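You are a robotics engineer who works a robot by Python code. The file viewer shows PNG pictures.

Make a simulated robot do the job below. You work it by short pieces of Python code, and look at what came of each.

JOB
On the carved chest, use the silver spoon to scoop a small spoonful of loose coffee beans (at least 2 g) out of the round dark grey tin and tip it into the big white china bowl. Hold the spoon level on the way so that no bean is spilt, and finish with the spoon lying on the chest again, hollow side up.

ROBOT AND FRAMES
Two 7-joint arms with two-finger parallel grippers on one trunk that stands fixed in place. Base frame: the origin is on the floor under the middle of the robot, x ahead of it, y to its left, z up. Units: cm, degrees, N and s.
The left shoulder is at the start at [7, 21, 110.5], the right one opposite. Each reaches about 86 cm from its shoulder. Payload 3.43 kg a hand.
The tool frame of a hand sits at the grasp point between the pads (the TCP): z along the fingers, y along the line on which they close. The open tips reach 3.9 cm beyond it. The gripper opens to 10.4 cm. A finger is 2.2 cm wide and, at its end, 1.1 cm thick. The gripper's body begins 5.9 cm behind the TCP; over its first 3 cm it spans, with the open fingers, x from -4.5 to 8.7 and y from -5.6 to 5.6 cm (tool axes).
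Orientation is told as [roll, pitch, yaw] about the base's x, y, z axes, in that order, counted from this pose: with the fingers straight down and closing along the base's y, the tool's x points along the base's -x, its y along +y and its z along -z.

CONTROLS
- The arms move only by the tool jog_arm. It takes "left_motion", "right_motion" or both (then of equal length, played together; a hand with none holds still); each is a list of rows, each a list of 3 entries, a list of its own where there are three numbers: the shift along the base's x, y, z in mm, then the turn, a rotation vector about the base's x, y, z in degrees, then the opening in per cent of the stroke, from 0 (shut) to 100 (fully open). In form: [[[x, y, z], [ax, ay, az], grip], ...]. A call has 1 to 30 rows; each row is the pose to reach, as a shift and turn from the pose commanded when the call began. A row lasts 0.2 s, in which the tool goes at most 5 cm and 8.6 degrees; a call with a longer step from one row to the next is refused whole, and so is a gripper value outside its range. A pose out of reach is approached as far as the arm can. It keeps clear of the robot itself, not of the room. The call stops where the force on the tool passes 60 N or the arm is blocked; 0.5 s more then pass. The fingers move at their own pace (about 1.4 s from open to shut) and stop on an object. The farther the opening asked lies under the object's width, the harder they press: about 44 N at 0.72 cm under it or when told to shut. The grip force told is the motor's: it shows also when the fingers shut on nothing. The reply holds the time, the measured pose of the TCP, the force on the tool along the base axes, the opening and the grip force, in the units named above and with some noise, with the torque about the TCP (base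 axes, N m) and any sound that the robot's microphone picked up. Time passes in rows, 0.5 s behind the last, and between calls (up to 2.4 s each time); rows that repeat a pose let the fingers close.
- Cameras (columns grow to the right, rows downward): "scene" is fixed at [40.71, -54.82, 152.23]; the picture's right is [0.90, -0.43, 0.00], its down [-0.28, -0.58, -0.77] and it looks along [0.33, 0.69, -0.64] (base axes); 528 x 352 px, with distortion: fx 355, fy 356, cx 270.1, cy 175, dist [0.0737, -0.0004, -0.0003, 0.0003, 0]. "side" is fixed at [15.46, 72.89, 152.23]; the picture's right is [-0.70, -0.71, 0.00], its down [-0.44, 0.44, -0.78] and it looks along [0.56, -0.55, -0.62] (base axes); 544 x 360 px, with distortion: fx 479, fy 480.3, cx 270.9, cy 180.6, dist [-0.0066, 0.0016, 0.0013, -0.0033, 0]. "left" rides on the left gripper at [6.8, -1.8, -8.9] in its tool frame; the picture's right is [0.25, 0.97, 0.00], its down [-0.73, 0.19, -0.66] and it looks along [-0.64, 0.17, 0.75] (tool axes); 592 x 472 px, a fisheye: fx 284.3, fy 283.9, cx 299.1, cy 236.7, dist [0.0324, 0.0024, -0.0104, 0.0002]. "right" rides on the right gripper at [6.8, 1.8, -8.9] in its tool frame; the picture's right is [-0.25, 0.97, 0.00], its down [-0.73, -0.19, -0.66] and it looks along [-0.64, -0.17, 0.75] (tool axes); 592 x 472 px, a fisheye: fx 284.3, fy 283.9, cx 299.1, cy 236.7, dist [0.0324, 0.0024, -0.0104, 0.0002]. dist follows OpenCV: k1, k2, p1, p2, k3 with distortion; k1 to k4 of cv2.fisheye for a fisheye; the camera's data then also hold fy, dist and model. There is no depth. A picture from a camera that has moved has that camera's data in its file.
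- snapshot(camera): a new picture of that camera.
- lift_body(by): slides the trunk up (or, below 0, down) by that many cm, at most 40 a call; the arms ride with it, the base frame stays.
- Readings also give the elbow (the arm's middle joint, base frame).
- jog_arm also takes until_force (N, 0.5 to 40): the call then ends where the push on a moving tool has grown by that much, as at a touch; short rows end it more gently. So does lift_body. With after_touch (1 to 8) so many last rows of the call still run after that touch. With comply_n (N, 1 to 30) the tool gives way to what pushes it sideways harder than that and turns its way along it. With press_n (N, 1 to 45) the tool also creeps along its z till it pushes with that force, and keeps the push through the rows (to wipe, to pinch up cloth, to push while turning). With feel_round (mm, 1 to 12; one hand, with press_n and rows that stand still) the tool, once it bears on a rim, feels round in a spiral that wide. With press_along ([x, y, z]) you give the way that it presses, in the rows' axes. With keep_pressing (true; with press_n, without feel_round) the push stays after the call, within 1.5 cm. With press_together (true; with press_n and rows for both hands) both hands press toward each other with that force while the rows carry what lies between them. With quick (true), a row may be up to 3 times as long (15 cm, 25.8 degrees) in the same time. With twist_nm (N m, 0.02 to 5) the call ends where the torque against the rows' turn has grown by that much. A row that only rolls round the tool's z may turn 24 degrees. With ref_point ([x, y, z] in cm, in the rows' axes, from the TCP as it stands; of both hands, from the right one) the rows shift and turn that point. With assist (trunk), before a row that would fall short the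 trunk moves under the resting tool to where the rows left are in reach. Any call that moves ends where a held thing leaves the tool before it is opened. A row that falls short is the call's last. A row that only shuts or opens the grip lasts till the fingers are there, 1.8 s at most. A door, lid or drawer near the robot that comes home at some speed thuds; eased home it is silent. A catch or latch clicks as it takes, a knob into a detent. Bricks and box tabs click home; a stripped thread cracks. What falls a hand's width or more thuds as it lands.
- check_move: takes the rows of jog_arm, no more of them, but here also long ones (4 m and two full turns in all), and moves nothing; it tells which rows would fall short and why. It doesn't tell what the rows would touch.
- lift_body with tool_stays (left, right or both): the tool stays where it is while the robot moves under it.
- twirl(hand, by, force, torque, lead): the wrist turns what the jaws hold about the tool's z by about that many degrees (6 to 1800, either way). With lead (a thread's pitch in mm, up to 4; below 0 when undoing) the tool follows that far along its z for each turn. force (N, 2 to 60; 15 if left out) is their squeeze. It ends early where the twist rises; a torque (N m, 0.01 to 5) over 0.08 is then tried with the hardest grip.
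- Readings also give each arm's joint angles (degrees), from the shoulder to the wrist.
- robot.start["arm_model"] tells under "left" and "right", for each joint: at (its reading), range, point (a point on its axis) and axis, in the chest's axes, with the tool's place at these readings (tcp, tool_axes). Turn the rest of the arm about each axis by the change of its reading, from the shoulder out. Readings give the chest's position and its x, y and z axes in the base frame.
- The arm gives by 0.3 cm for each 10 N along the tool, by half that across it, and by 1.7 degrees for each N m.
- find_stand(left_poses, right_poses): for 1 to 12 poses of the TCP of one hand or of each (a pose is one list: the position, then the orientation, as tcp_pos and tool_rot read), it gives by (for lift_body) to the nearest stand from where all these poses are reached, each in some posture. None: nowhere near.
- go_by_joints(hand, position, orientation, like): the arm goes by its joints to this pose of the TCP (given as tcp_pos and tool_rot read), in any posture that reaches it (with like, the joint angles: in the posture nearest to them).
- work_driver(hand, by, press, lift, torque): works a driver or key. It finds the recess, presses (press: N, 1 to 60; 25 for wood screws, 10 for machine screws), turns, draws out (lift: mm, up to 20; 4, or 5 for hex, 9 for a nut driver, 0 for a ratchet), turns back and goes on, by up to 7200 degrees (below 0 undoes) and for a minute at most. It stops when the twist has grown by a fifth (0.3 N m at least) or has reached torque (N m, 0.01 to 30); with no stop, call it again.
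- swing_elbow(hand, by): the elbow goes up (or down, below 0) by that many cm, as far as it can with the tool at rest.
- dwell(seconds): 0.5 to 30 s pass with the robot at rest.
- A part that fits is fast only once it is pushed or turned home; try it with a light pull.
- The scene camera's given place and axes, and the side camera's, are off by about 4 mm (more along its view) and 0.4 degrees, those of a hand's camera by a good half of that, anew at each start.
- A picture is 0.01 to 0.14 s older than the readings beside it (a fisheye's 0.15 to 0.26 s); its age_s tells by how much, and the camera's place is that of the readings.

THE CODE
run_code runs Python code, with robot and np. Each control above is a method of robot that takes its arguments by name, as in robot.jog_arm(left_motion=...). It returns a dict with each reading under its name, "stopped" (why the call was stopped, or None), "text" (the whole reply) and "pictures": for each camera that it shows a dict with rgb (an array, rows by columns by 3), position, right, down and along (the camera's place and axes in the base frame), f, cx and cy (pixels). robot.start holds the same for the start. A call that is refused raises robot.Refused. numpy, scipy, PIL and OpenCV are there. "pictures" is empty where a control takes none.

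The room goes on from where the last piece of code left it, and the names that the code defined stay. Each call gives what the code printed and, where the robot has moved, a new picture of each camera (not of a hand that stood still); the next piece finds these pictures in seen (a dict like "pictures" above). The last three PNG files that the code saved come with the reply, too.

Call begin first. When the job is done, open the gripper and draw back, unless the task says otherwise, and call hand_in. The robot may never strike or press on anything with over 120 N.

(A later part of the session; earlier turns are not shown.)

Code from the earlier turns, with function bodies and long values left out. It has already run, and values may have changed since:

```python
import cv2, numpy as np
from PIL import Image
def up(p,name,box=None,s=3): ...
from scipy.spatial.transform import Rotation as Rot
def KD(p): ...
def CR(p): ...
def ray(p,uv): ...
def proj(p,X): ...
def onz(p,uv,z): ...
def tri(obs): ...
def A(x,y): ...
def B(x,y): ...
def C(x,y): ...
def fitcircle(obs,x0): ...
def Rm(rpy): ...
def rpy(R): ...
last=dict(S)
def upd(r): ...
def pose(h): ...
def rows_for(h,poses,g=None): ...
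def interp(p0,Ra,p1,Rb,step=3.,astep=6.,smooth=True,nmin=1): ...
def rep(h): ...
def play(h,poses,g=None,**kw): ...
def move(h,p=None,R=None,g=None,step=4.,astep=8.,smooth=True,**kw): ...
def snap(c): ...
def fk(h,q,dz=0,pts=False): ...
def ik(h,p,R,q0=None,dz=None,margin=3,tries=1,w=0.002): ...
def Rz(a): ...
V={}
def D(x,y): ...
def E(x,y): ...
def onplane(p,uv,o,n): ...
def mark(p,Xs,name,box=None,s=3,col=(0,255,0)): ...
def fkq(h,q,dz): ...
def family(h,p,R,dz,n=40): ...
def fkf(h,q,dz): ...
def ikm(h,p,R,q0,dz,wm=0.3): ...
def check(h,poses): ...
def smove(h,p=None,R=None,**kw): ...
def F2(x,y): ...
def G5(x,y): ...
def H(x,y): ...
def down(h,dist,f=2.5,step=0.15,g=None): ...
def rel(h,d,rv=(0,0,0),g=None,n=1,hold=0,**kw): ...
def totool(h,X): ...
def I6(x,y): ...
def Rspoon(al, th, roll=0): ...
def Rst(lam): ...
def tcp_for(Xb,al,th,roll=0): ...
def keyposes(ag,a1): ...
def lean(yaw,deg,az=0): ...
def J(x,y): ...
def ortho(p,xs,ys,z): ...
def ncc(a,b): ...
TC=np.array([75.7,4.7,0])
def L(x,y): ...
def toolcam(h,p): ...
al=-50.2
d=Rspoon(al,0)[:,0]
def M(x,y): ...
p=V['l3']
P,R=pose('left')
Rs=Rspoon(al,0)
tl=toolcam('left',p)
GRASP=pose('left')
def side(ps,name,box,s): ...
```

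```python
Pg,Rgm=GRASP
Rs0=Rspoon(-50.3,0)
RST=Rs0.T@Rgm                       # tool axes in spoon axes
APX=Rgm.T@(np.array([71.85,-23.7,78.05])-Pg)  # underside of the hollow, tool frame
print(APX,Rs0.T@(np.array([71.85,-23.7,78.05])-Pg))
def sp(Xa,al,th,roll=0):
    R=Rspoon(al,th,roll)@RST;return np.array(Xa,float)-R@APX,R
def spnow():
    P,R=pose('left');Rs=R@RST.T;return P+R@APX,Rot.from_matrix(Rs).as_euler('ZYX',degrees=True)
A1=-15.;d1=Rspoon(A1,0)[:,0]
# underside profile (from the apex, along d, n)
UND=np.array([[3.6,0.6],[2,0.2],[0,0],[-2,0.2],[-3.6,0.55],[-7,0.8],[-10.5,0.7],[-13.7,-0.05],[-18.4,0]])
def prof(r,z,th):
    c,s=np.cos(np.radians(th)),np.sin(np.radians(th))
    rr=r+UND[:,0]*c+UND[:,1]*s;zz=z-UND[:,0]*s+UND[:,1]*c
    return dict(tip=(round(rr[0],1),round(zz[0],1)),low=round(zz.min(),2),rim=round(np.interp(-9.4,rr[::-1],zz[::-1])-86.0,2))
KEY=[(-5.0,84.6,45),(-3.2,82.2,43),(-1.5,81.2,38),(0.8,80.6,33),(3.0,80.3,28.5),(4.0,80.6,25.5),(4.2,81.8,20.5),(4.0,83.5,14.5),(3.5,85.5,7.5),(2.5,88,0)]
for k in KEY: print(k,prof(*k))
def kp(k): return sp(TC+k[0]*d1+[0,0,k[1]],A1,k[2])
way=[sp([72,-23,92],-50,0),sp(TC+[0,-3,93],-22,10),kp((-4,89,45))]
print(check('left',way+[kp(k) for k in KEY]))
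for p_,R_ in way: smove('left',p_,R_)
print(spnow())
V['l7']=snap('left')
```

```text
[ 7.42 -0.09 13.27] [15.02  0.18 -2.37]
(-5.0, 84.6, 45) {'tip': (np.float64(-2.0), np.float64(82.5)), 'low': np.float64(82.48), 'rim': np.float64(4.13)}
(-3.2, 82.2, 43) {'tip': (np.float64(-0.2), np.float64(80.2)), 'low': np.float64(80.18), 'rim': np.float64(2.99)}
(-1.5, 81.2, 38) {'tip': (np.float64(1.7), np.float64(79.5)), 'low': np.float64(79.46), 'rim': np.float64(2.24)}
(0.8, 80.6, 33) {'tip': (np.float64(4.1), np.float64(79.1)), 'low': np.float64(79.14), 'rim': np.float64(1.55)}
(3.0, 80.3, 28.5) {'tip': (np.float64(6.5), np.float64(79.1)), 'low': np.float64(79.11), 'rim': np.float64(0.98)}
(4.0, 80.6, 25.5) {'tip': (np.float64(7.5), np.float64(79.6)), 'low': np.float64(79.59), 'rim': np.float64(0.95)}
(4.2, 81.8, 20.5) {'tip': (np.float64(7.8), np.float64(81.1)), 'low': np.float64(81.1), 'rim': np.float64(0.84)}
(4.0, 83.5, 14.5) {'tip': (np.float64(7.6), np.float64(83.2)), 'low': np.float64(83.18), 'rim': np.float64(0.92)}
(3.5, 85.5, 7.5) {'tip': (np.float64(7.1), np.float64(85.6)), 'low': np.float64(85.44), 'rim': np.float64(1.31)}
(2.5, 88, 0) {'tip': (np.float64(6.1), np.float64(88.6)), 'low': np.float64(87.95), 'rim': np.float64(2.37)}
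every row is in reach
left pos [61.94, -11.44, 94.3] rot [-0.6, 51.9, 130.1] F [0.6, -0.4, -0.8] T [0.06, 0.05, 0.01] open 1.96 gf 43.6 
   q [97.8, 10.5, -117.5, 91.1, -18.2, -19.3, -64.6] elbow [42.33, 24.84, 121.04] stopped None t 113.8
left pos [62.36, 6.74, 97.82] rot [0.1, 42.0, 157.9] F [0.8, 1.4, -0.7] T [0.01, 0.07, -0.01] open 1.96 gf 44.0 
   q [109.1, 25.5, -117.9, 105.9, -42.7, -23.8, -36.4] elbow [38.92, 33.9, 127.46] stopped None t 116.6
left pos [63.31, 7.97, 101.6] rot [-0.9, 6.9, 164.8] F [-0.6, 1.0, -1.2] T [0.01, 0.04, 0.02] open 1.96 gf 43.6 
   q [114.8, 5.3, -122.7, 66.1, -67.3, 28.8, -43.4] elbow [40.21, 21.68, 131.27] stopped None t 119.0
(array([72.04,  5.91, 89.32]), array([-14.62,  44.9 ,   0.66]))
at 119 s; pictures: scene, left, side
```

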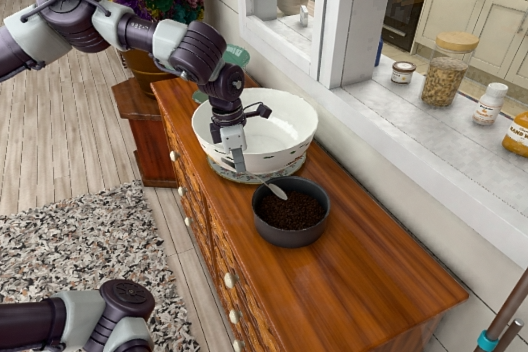

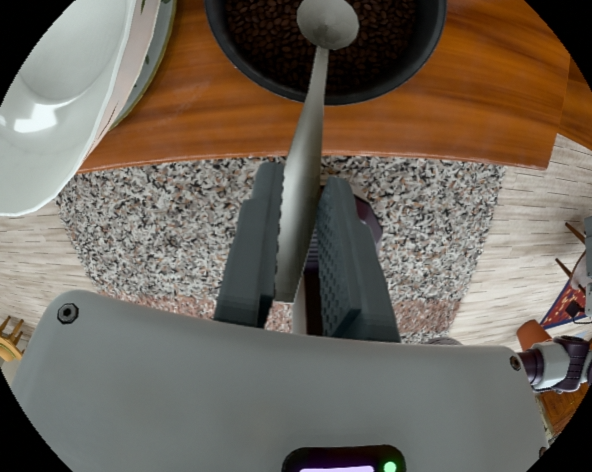

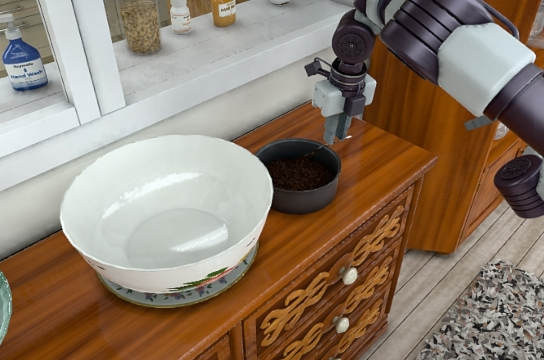

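```python
def spoonpts():
    P,R=pose('left');Rs=R@RST.T;Xa=P+R@APX
    t=np.linspace(0,2*np.pi,12,endpoint=False)
    return Xa+np.c_[3.55*np.cos(t),2.2*np.sin(t),0.7+0*t]@Rs.T
t=np.linspace(0,2*np.pi,24,endpoint=False);RIM=TC+np.c_[10.25*np.cos(t),10.25*np.sin(t),86+0*t]
smove('left',*kp(KEY[0]),step=1.2);print(spnow())
upd(robot.dwell(seconds=1));print(last['left_mean force'],last['left_wrist_torque'])
mark(snap('scene'),np.r_[spoonpts(),RIM],'a.png',(220,140,350,260),7)
mark(snap('left'),np.r_[spoonpts(),RIM],'b.png',(180,0,480,150),4)
```

```text
left pos [62.07, 8.2, 96.77] rot [-0.4, 6.6, 164.9] F [-0.3, -0.6, -0.5] T [0.0, 0.05, 0.0] open 1.96 gf 44.0 
   q [110.4, 8.2, -121.3, 71.8, -64.5, 22.3, -40.0] elbow [41.1, 23.34, 128.65] stopped None t 120.8
(array([70.71,  6.06, 84.44]), array([-15.07,  45.2 ,  -0.04]))
[-0.14, -0.18, -0.33] [0.01, 0.05, -0.01]
at 122 s; pictures: scene, left, side, a.png, b.png
```

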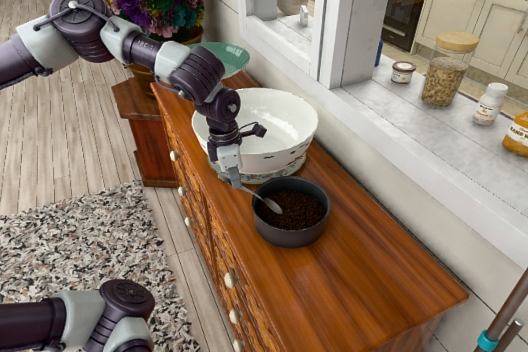

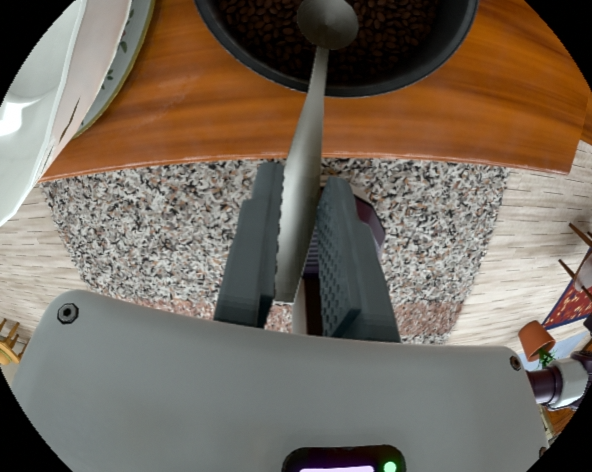

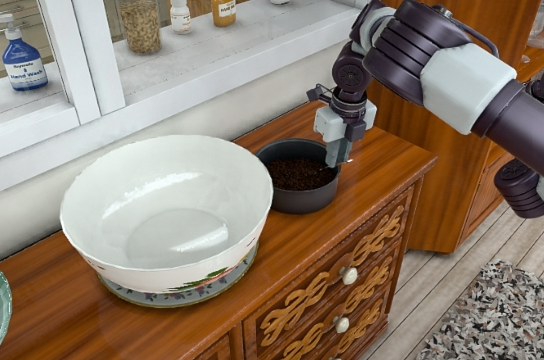

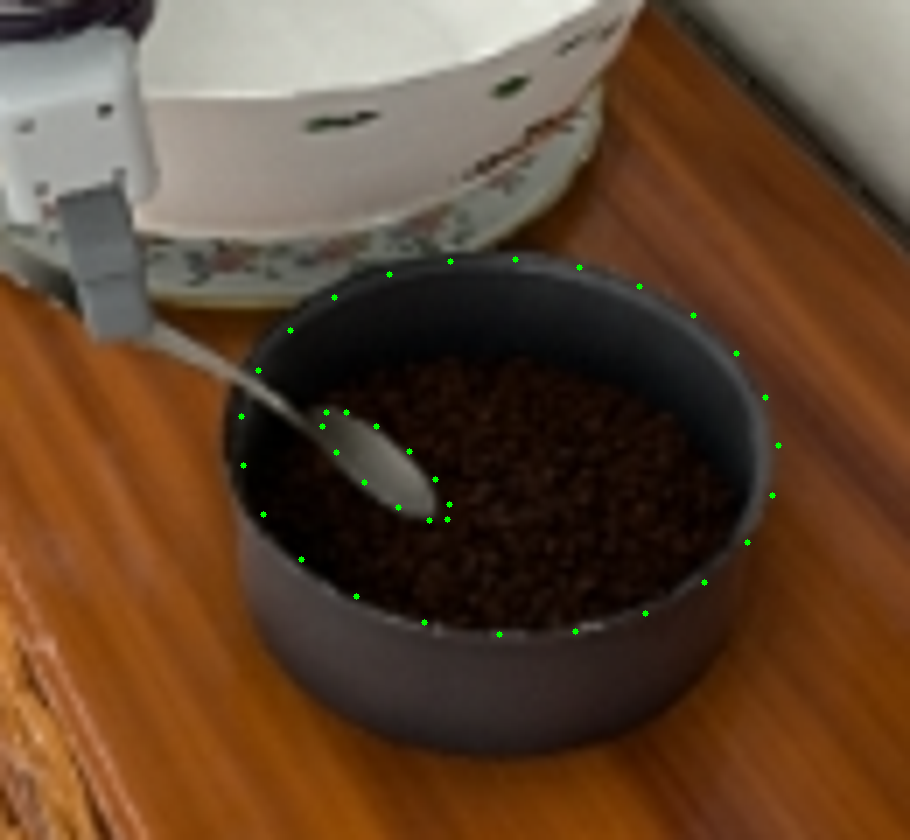

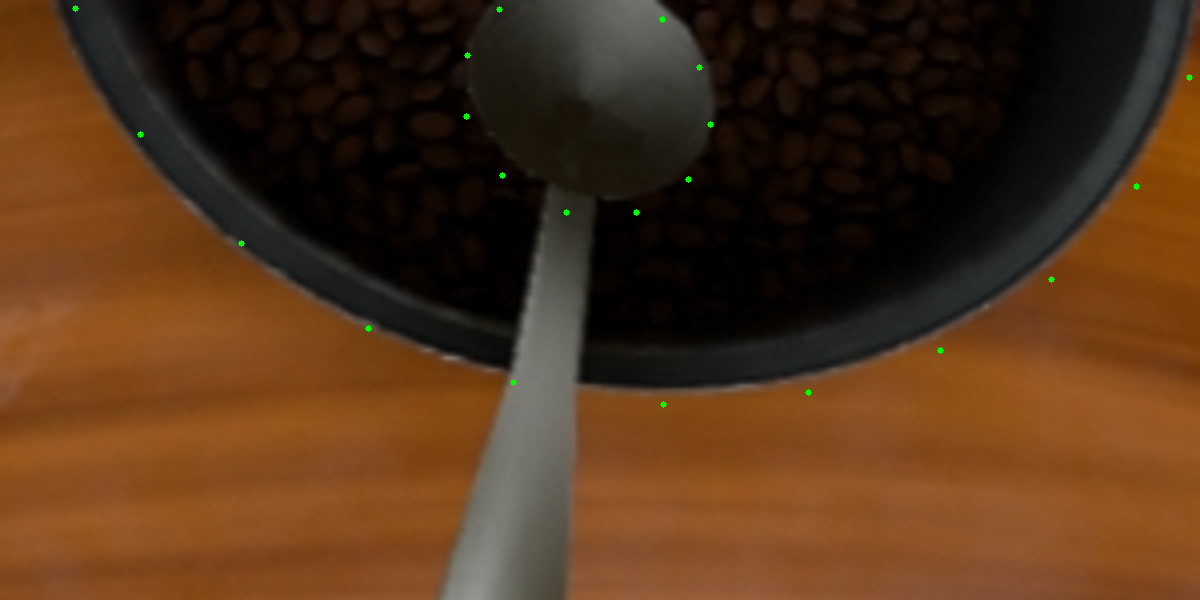

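```python
def rows_from(base,poses,g=0):
    p0,Ra=base
    return [[list(map(float,(np.array(p)-p0)*10)),list(map(float,Rot.from_matrix(R@Ra.T).as_rotvec(degrees=True))),float(g)] for p,R in poses]
def kpath(keys,step=0.3,astep=1.2):
    out=[]
    for a,b in zip(keys[:-1],keys[1:]):
        a=np.array(a,float);b=np.array(b,float)
        n=int(np.ceil(max(np.hypot(*(b-a)[:2])/step,abs(b[2]-a[2])/astep,1)))
        out+=[tuple(a+(b-a)*(i+1)/n) for i in range(n)]
    return out
def run_keys(keys,step=0.3,astep=1.2,**kw):
    ks=kpath(keys,step,astep);base=kp(keys[0])
    for i in range(0,len(ks),30):
        ps=[kp(k) for k in ks[i:i+30]]
        r=upd(robot.jog_arm(left_motion=rows_from(base,ps),**kw));base=ps[-1]
        if r['stopped']: break
    rep('left');X,e=spnow();print('r',round((X-TC)@d1,2),'lat',round((X-TC)@np.array([-d1[1],d1[0],0]),2),'z',round(X[2],2),e)
    return r
def look(name='a.png'):
    a=snap('scene');b=snap('left')
    A_=Image.fromarray(a['rgb'][150:260,230:350]).resize((720,660),Image.BICUBIC)
    g=(255*(b['rgb'][0:110,268:388]/255.)**0.6).astype(np.uint8)
    B_=Image.fromarray(g).resize((720,660),Image.BICUBIC)
    Image.fromarray(np.hstack([A_,B_])).save(name);return a,b
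run_keys(KEY[0:3],until_force=4)
upd(robot.dwell(seconds=0.6));print(last['left_mean force'],last['left_wrist_torque'])
_=look()
```

```text
left pos [64.14, 7.75, 92.15] rot [-0.3, 13.6, 165.0] F [-0.4, -0.6, -0.2] T [-0.02, -0.03, 0.01] open 1.96 gf 43.7 
   q [104.9, 9.8, -121.2, 73.5, -57.5, 11.2, -38.3] elbow [41.51, 24.3, 125.15] stopped None t 125.8
r -1.62 lat 0.11 z 81.0 [-15.07  38.2   -0.17]
[0.1, -0.03, -0.51] [-0.02, 0.0, 0.01]
at 127 s; pictures: scene, left, side, a.png
```

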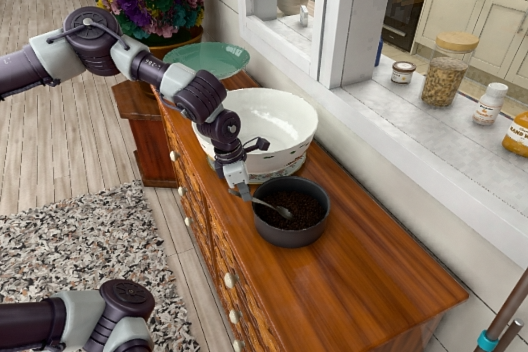

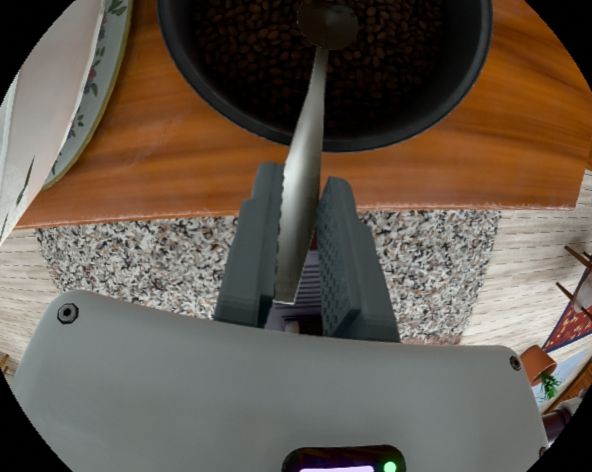

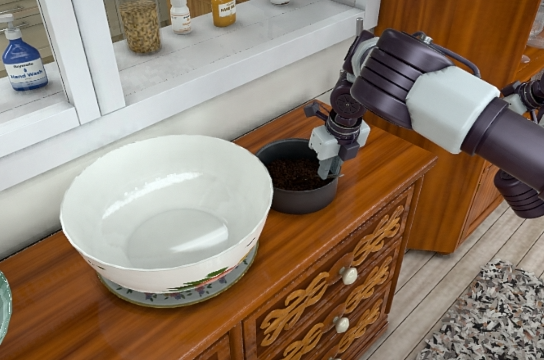

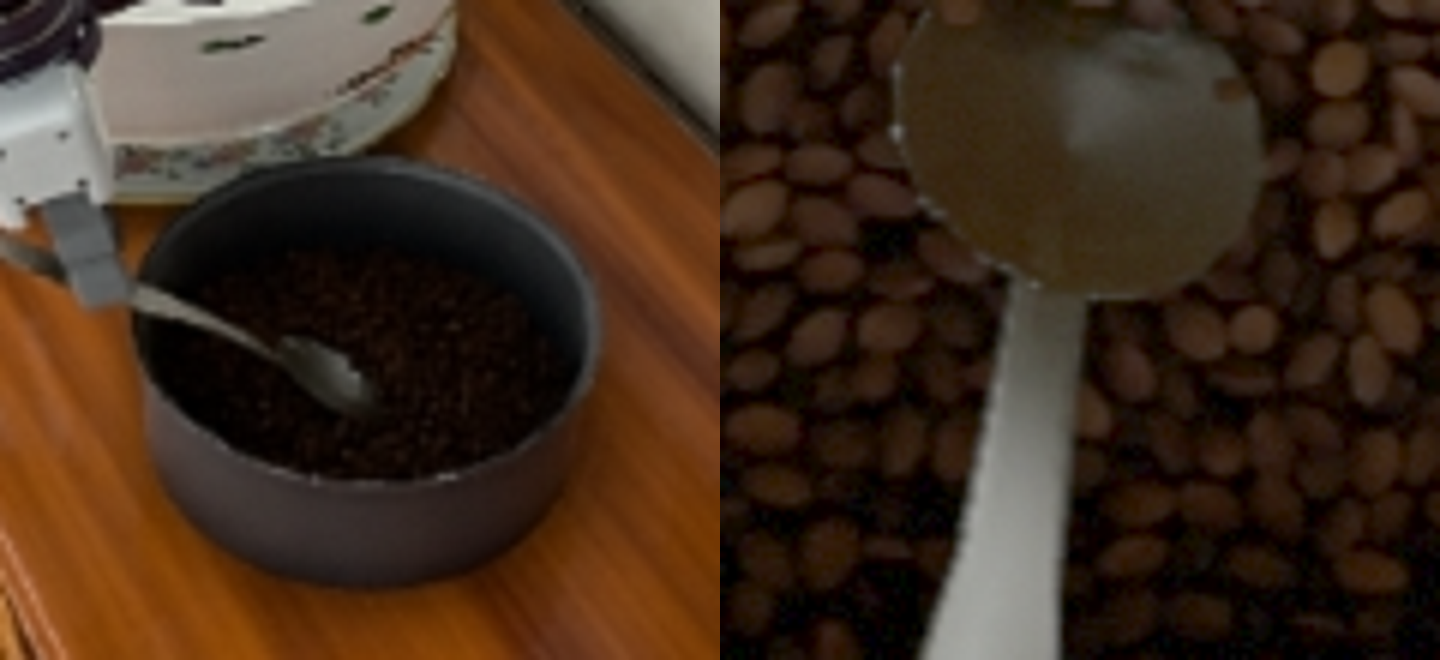

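```python
run_keys(KEY[2:5],until_force=3.5)
upd(robot.dwell(seconds=0.6));print(last['left_mean force'],last['left_wrist_torque'])
_=look()
```

```text
left pos [66.74, 6.83, 89.42] rot [-0.3, 23.0, 165.1] F [0.3, -0.2, -1.1] T [0.02, 0.07, -0.01] open 1.96 gf 43.7 
   q [101.7, 10.8, -122.9, 75.1, -48.4, 0.2, -37.1] elbow [41.86, 25.02, 123.5] stopped None t 134.0
r 2.81 lat -0.08 z 80.11 [-14.97  28.8   -0.16]
[-0.07, 0.05, -1.02] [-0.01, 0.02, 0.03]
at 135 s; pictures: scene, left, side, a.png
```

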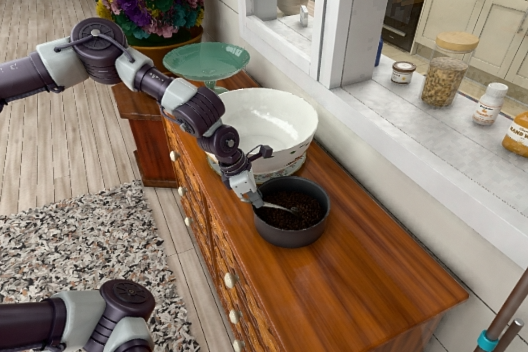

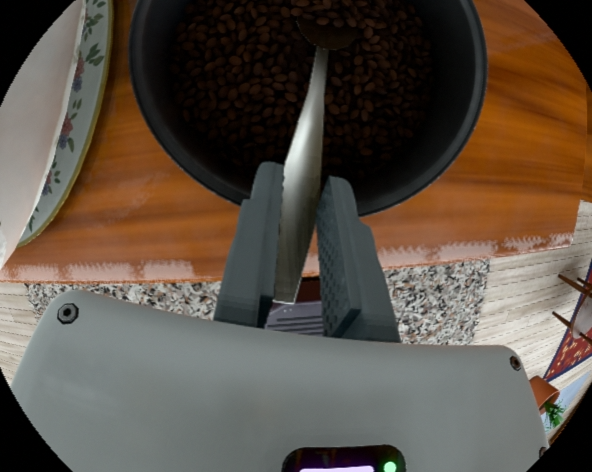

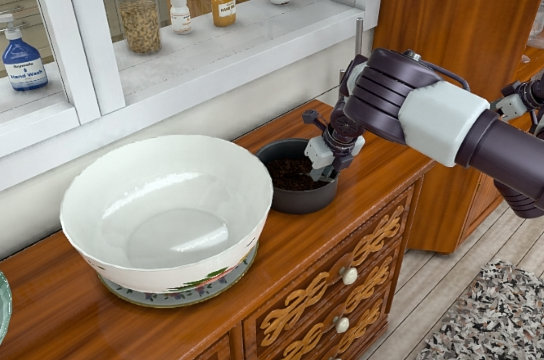

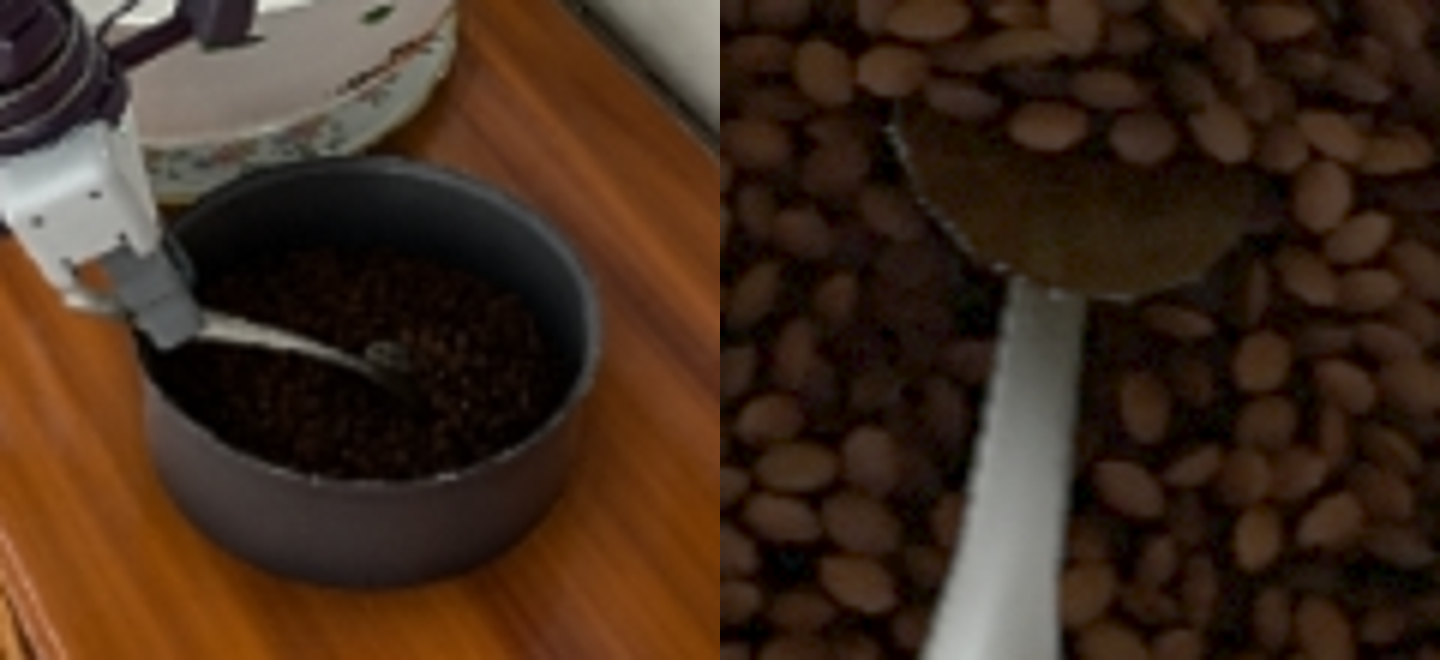

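```python
run_keys(KEY[4:8],step=0.25,astep=1.0,until_force=3.5)
upd(robot.dwell(seconds=0.6));print(last['left_mean force'],last['left_wrist_torque'])
_=look()
```

```text
left pos [65.99, 7.12, 89.51] rot [-0.1, 37.0, 165.1] F [-0.2, 0.6, -0.9] T [0.03, 0.09, -0.02] open 1.96 gf 43.5 
   q [100.7, 17.7, -123.0, 90.2, -39.7, -21.3, -34.8] elbow [41.11, 29.33, 122.66] stopped None t 138.9
r 3.91 lat -0.04 z 83.38 [-15.12  14.8   -0.3 ]
[0.28, 0.01, -0.74] [0.01, 0.05, -0.02]
at 139 s; pictures: scene, left, side, a.png
```

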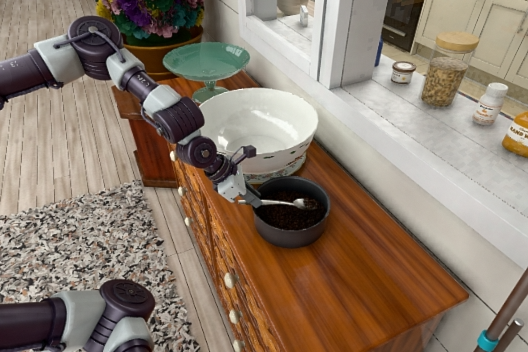

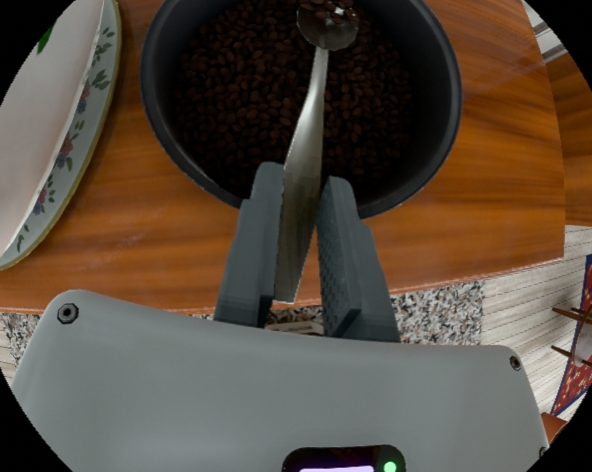

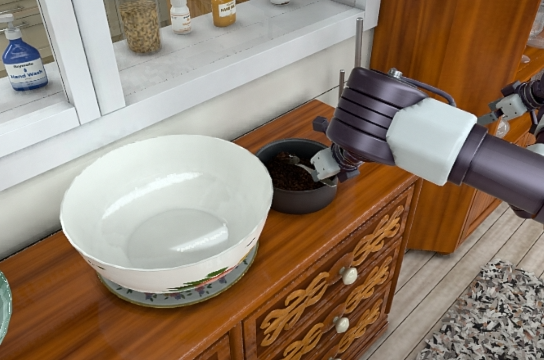

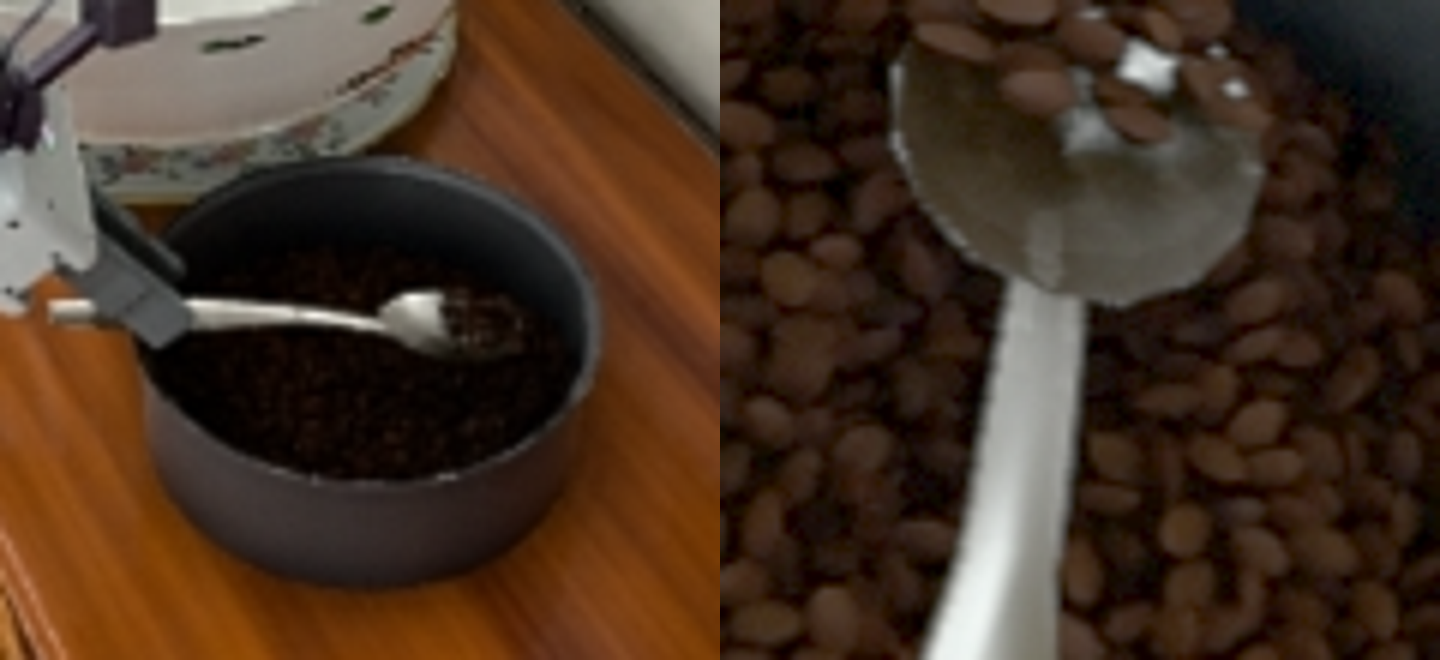

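```python
run_keys(KEY[7:]+[(1.0,88.5,0)],step=0.35,astep=1.2)
_=look()
w=[(np.array([66,-24,99.]),lean(30,30)),(np.array([74,-8,99.]),lean(65,22,10))]
print(check('right',w))
```

```text
left pos [62.16, 8.12, 90.97] rot [-0.1, 51.6, 165.2] F [0.2, -0.2, -1.4] T [0.05, 0.06, -0.03] open 1.96 gf 44.3 
   q [98.0, 26.0, -123.3, 108.0, -29.8, -47.1, -39.1] elbow [39.69, 34.35, 121.16] stopped None t 143.6
r 1.05 lat -0.04 z 88.55 [-15.01   0.2   -0.25]
every row is in reach
at 144 s; pictures: scene, left, side, a.png
```

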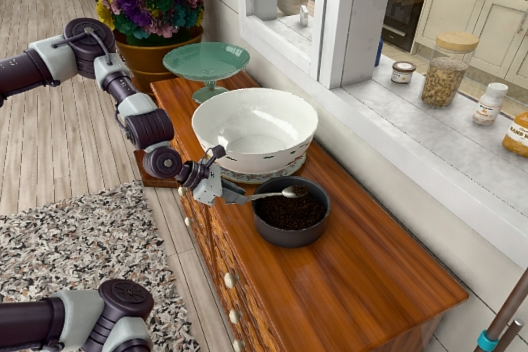

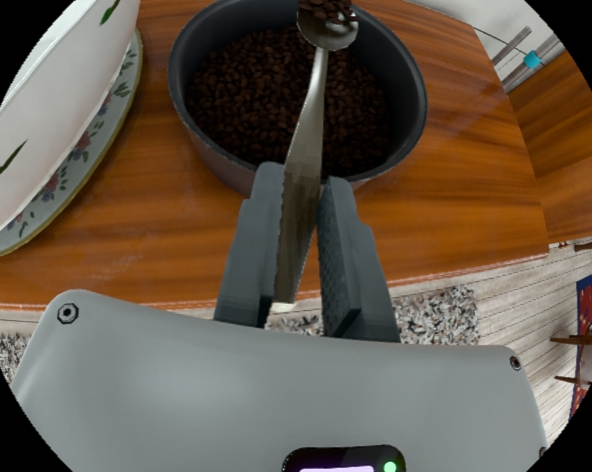

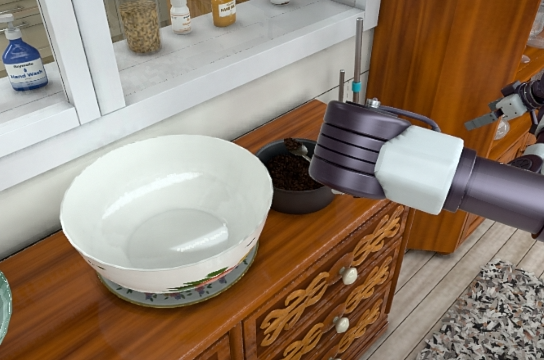

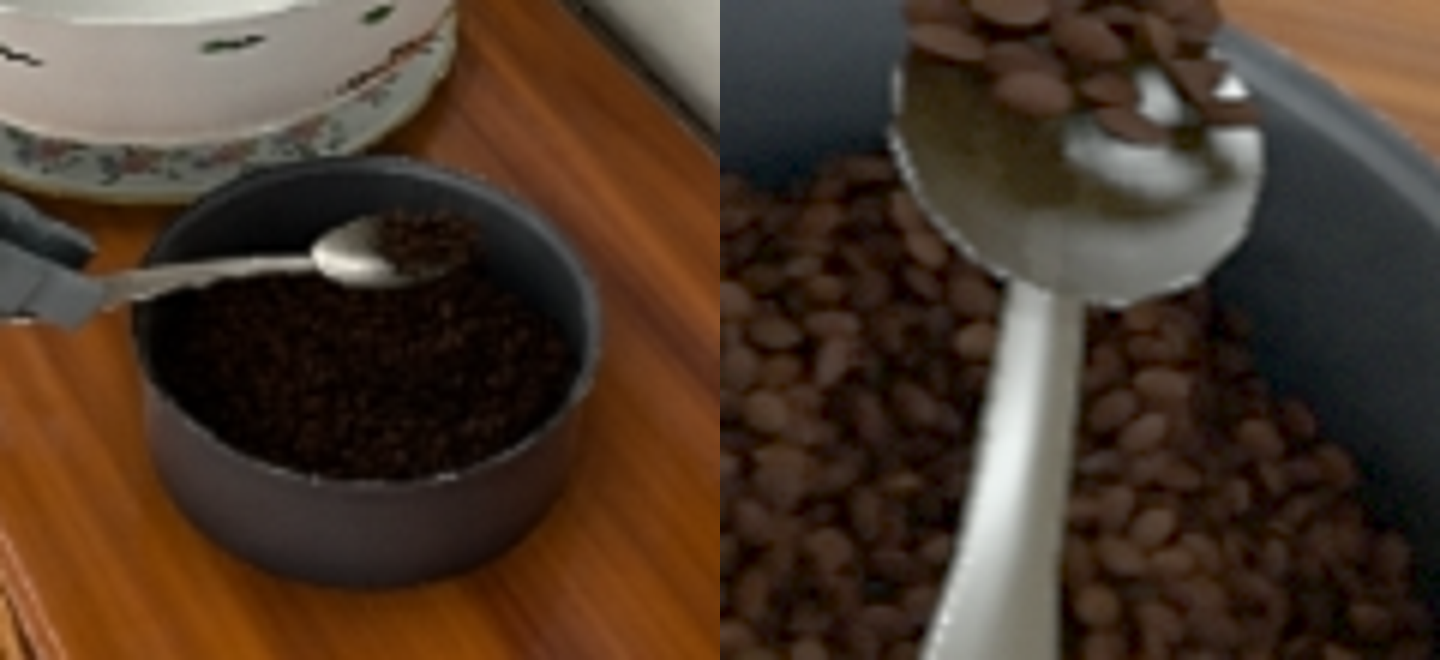

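```python
smove('right',*w[0]);smove('right',*w[1])
smove('right',[76.5,-3.5,97],lean(70,25,15),step=2)
V['c1']=snap('right')
def zoom(p,X,name,half=45,s=10,gam=0.6):
    uv=proj(p,X);x0=int(max(0,uv[0]-half));y0=int(max(0,uv[1]-half))
    g=(255*(p['rgb'][y0:y0+2*half,x0:x0+2*half]/255.)**gam).astype(np.uint8)
    Image.fromarray(g).resize((g.shape[1]*s,g.shape[0]*s),Image.LANCZOS).save(name)
zoom(V['c1'],spnow()[0]+[0,0,.7],'a.png',60,8)
```

```text
right pos [66.12, -23.9, 98.86] rot [-16.2, -25.4, 33.6] F [0.2, -0.1, 0.8] T [-0.02, -0.01, -0.04] open 10.42 gf 0.2 
   q [50.1, -9.2, 27.0, 92.3, -47.1, -113.5, -8.6] elbow [35.83, -16.76, 97.1] stopped None t 146.8
right pos [73.99, -7.79, 99.13] rot [-18.0, -12.8, 67.0] F [0.1, 0.8, 0.0] T [-0.04, 0.03, 0.02] open 10.42 gf 0.1 
   q [67.2, -8.2, 4.7, 49.8, -45.6, -96.8, -16.2] elbow [40.49, -15.91, 106.83] stopped None t 149.3
right pos [76.52, -3.82, 96.92] rot [-21.2, -13.8, 72.7] F [-0.8, 0.0, -0.1] T [0.02, -0.02, -0.04] open 10.42 gf 0.1 
   q [70.7, -8.1, -6.8, 37.8, -37.9, -81.4, -20.7] elbow [40.76, -15.67, 109.27] stopped None t 150.8
at 151 s; pictures: scene, right, side, a.png
```

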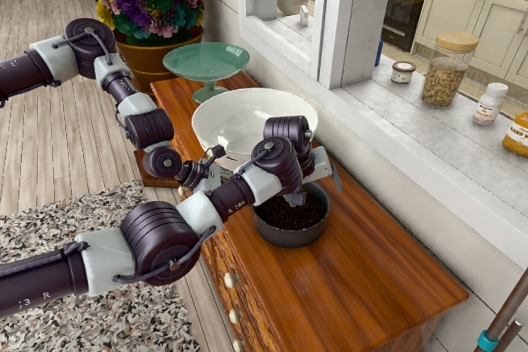

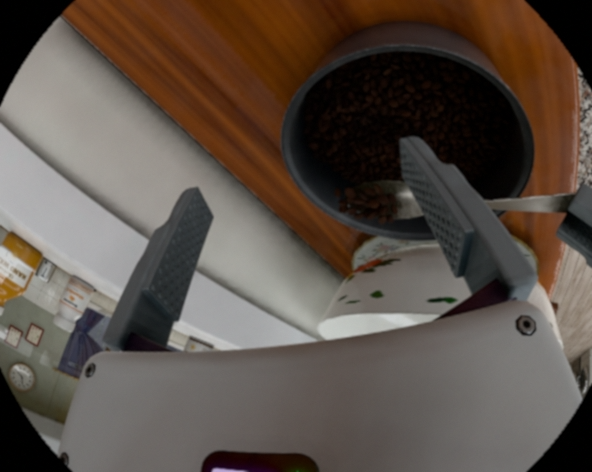

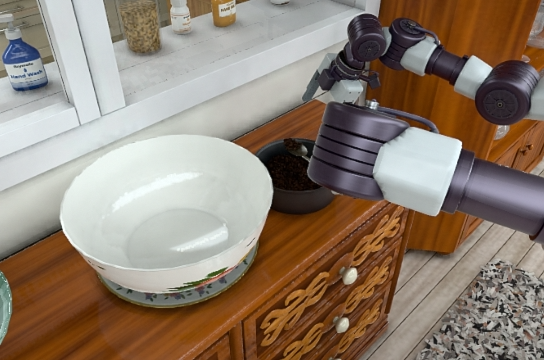

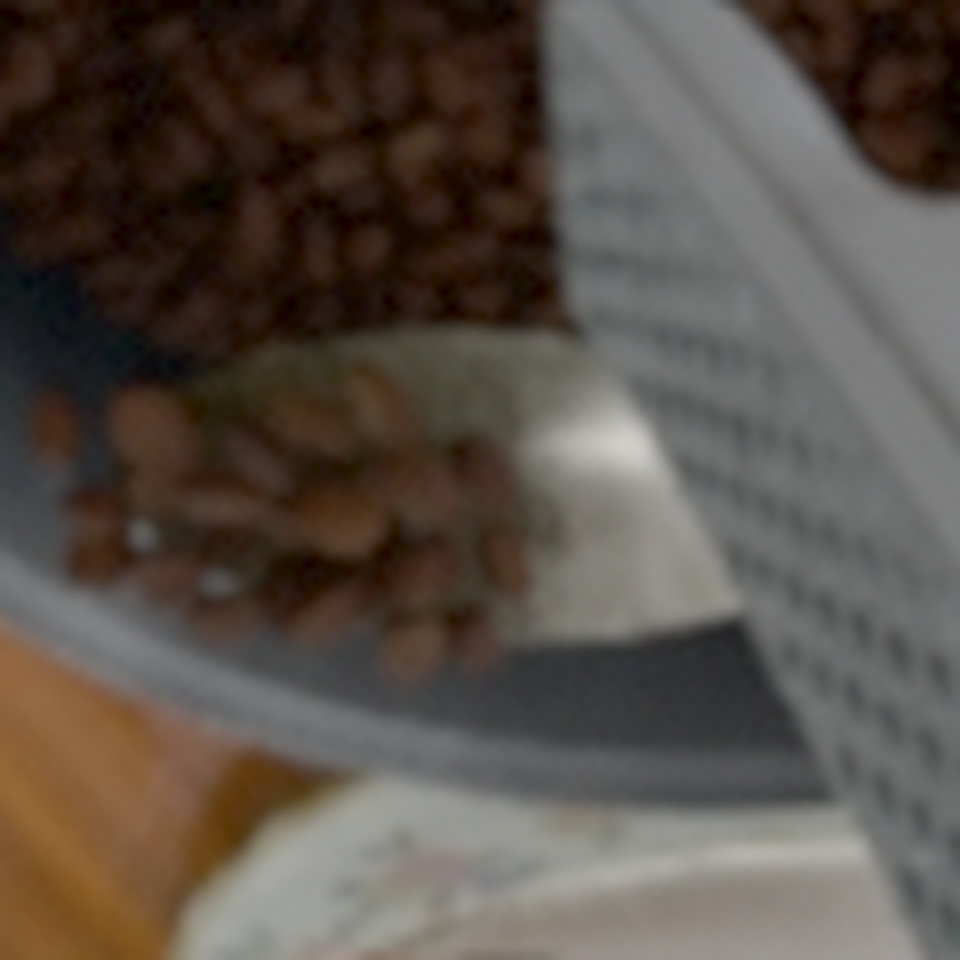

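```python
def avg(c,n=4):
    ps=[snap(c) for _ in range(n)];p=dict(ps[-1]);p['rgb']=np.mean([q['rgb'] for q in ps],0).astype(np.uint8);return p
V['c2']=avg('right');zoom(V['c2'],spnow()[0]+[0,0,.7],'a.png',60,8)
w=[(np.array([77.5,0.5,99.]),lean(85,27,20))]
print(check('right',w))
smove('right',*w[0],step=2)
V['c3']=avg('right');zoom(V['c3'],spnow()[0]+[0,0,.7],'b.png',60,8)
```

```text
every row is in reach
right pos [77.47, 0.62, 98.9] rot [-24.7, -10.9, 87.7] F [-0.5, -0.4, 0.1] T [-0.04, 0.01, -0.03] open 10.42 gf 0.0 
   q [78.5, -11.1, -9.8, 24.5, -35.1, -72.7, -34.3] elbow [41.42, -13.48, 113.55] stopped None t 152.8
at 153 s; pictures: scene, right, side, a.png, b.png
```

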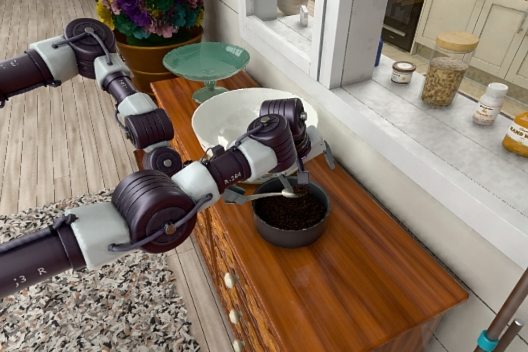

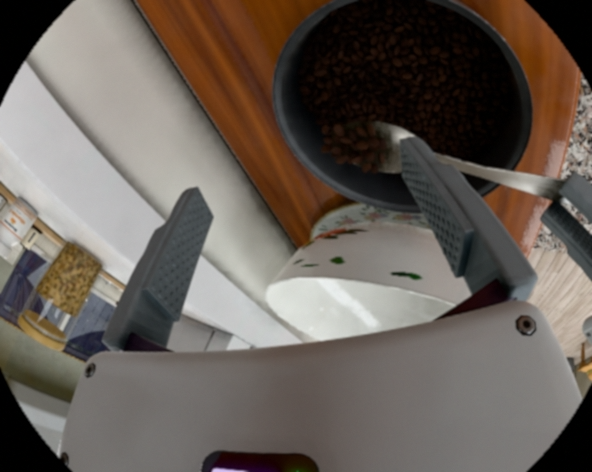

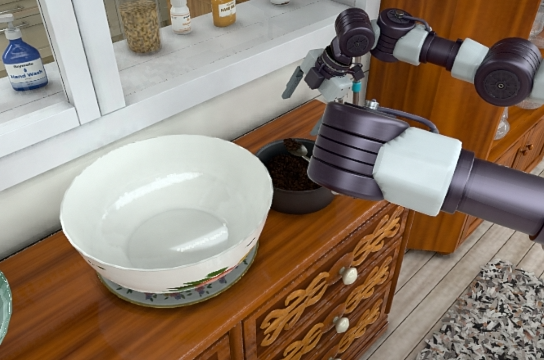

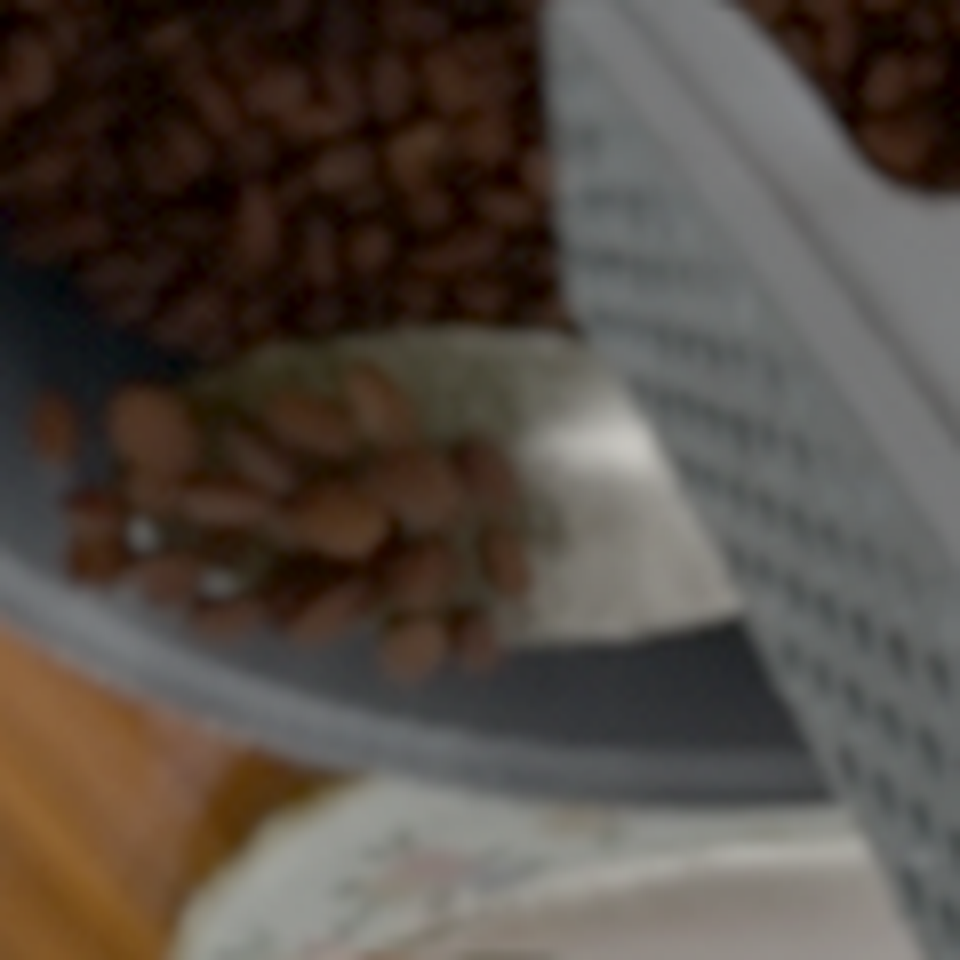

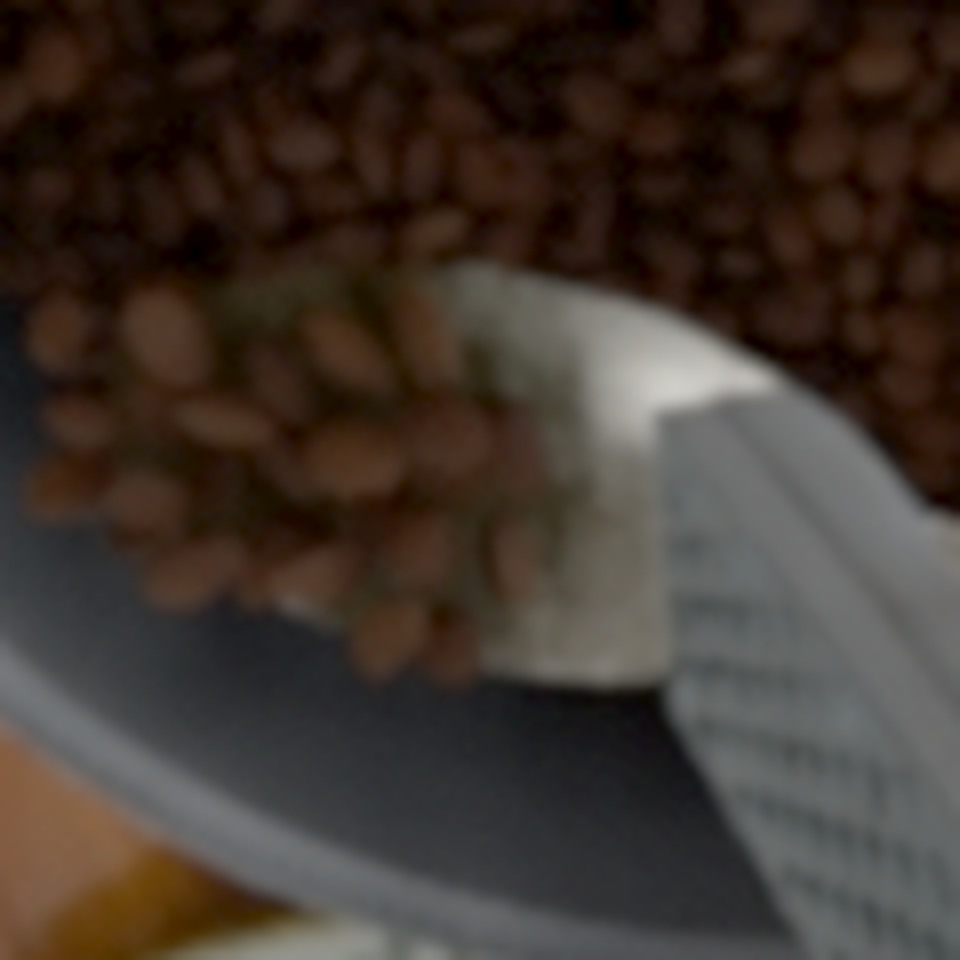

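```python
smove('right',[74,-9,98],lean(65,20,10));V['c4']=avg('right',3)
l1=np.array([-d1[1],d1[0],0])
def hmap(pa,pb,half=1.5):
    for r_ in (7,5,3,1,-1,-3,-5):
        row=[]
        for la in (6,4,2,0,-2,-4,-6):
            c=TC+r_*d1+la*l1
            if np.hypot(r_,la)>8: row.append('     .    ');continue
            xs=c[0]+np.arange(-half,half,.1);ys=c[1]+np.arange(-half,half,.1)
            b=max((ncc(ortho(pa,xs,ys,z),ortho(pb,xs,ys,z)),z) for z in np.arange(78.4,85,0.2))
            row.append('%.1f(%.1f) '%(b[1],b[0]))
        print(r_,*row)
hmap(V['c4'],V['c3'])
smove('right',[66,-24,99.],lean(30,30))
```

```text
right pos [74.02, -8.88, 98.16] rot [-16.5, -11.4, 66.1] F [-0.4, 0.0, 0.4] T [0.01, -0.01, 0.01] open 10.42 gf 0.1 
   q [68.8, -6.8, 4.6, 45.3, -49.6, -96.0, -12.4] elbow [40.99, -17.12, 107.9] stopped None t 154.7
7      .          .     81.4(0.8)  81.2(0.7)  81.2(0.8)       .          .    
5 83.8(0.1)  80.6(0.2)  81.4(0.7)  80.6(0.8)  81.0(0.6)  81.0(0.7)  84.6(0.4) 
3 82.0(0.2)  82.8(0.1)  80.8(0.5)  80.2(0.8)  80.8(0.7)  81.0(0.8)  78.4(0.1) 
1 84.4(0.4)  84.8(0.2)  80.4(0.2)  84.6(0.2)  81.0(0.4)  81.0(0.6)  80.8(0.2) 
-1 82.6(0.4)  84.4(0.3)  79.4(0.1)  80.4(0.0)  84.8(0.2)  81.6(0.2)  81.4(0.4) 
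-3 83.8(0.2)  81.0(0.2)  84.0(0.2)  79.2(0.1)  80.6(0.2)  81.6(0.2)  82.6(0.3) 
-5 84.2(0.6)  79.8(0.2)  80.8(0.2)  80.8(0.2)  84.6(0.2)  81.2(0.3)  84.8(0.3) 
right pos [65.89, -24.1, 98.9] rot [-16.2, -25.7, 34.0] F [-0.8, -0.7, 0.7] T [0.03, 0.02, -0.02] open 10.42 gf 0.0 
   q [50.6, -9.8, 28.9, 92.8, -48.8, -114.1, -9.1] elbow [35.89, -16.59, 97.56] stopped None t 157.2
at 157 s; pictures: scene, right, side
```

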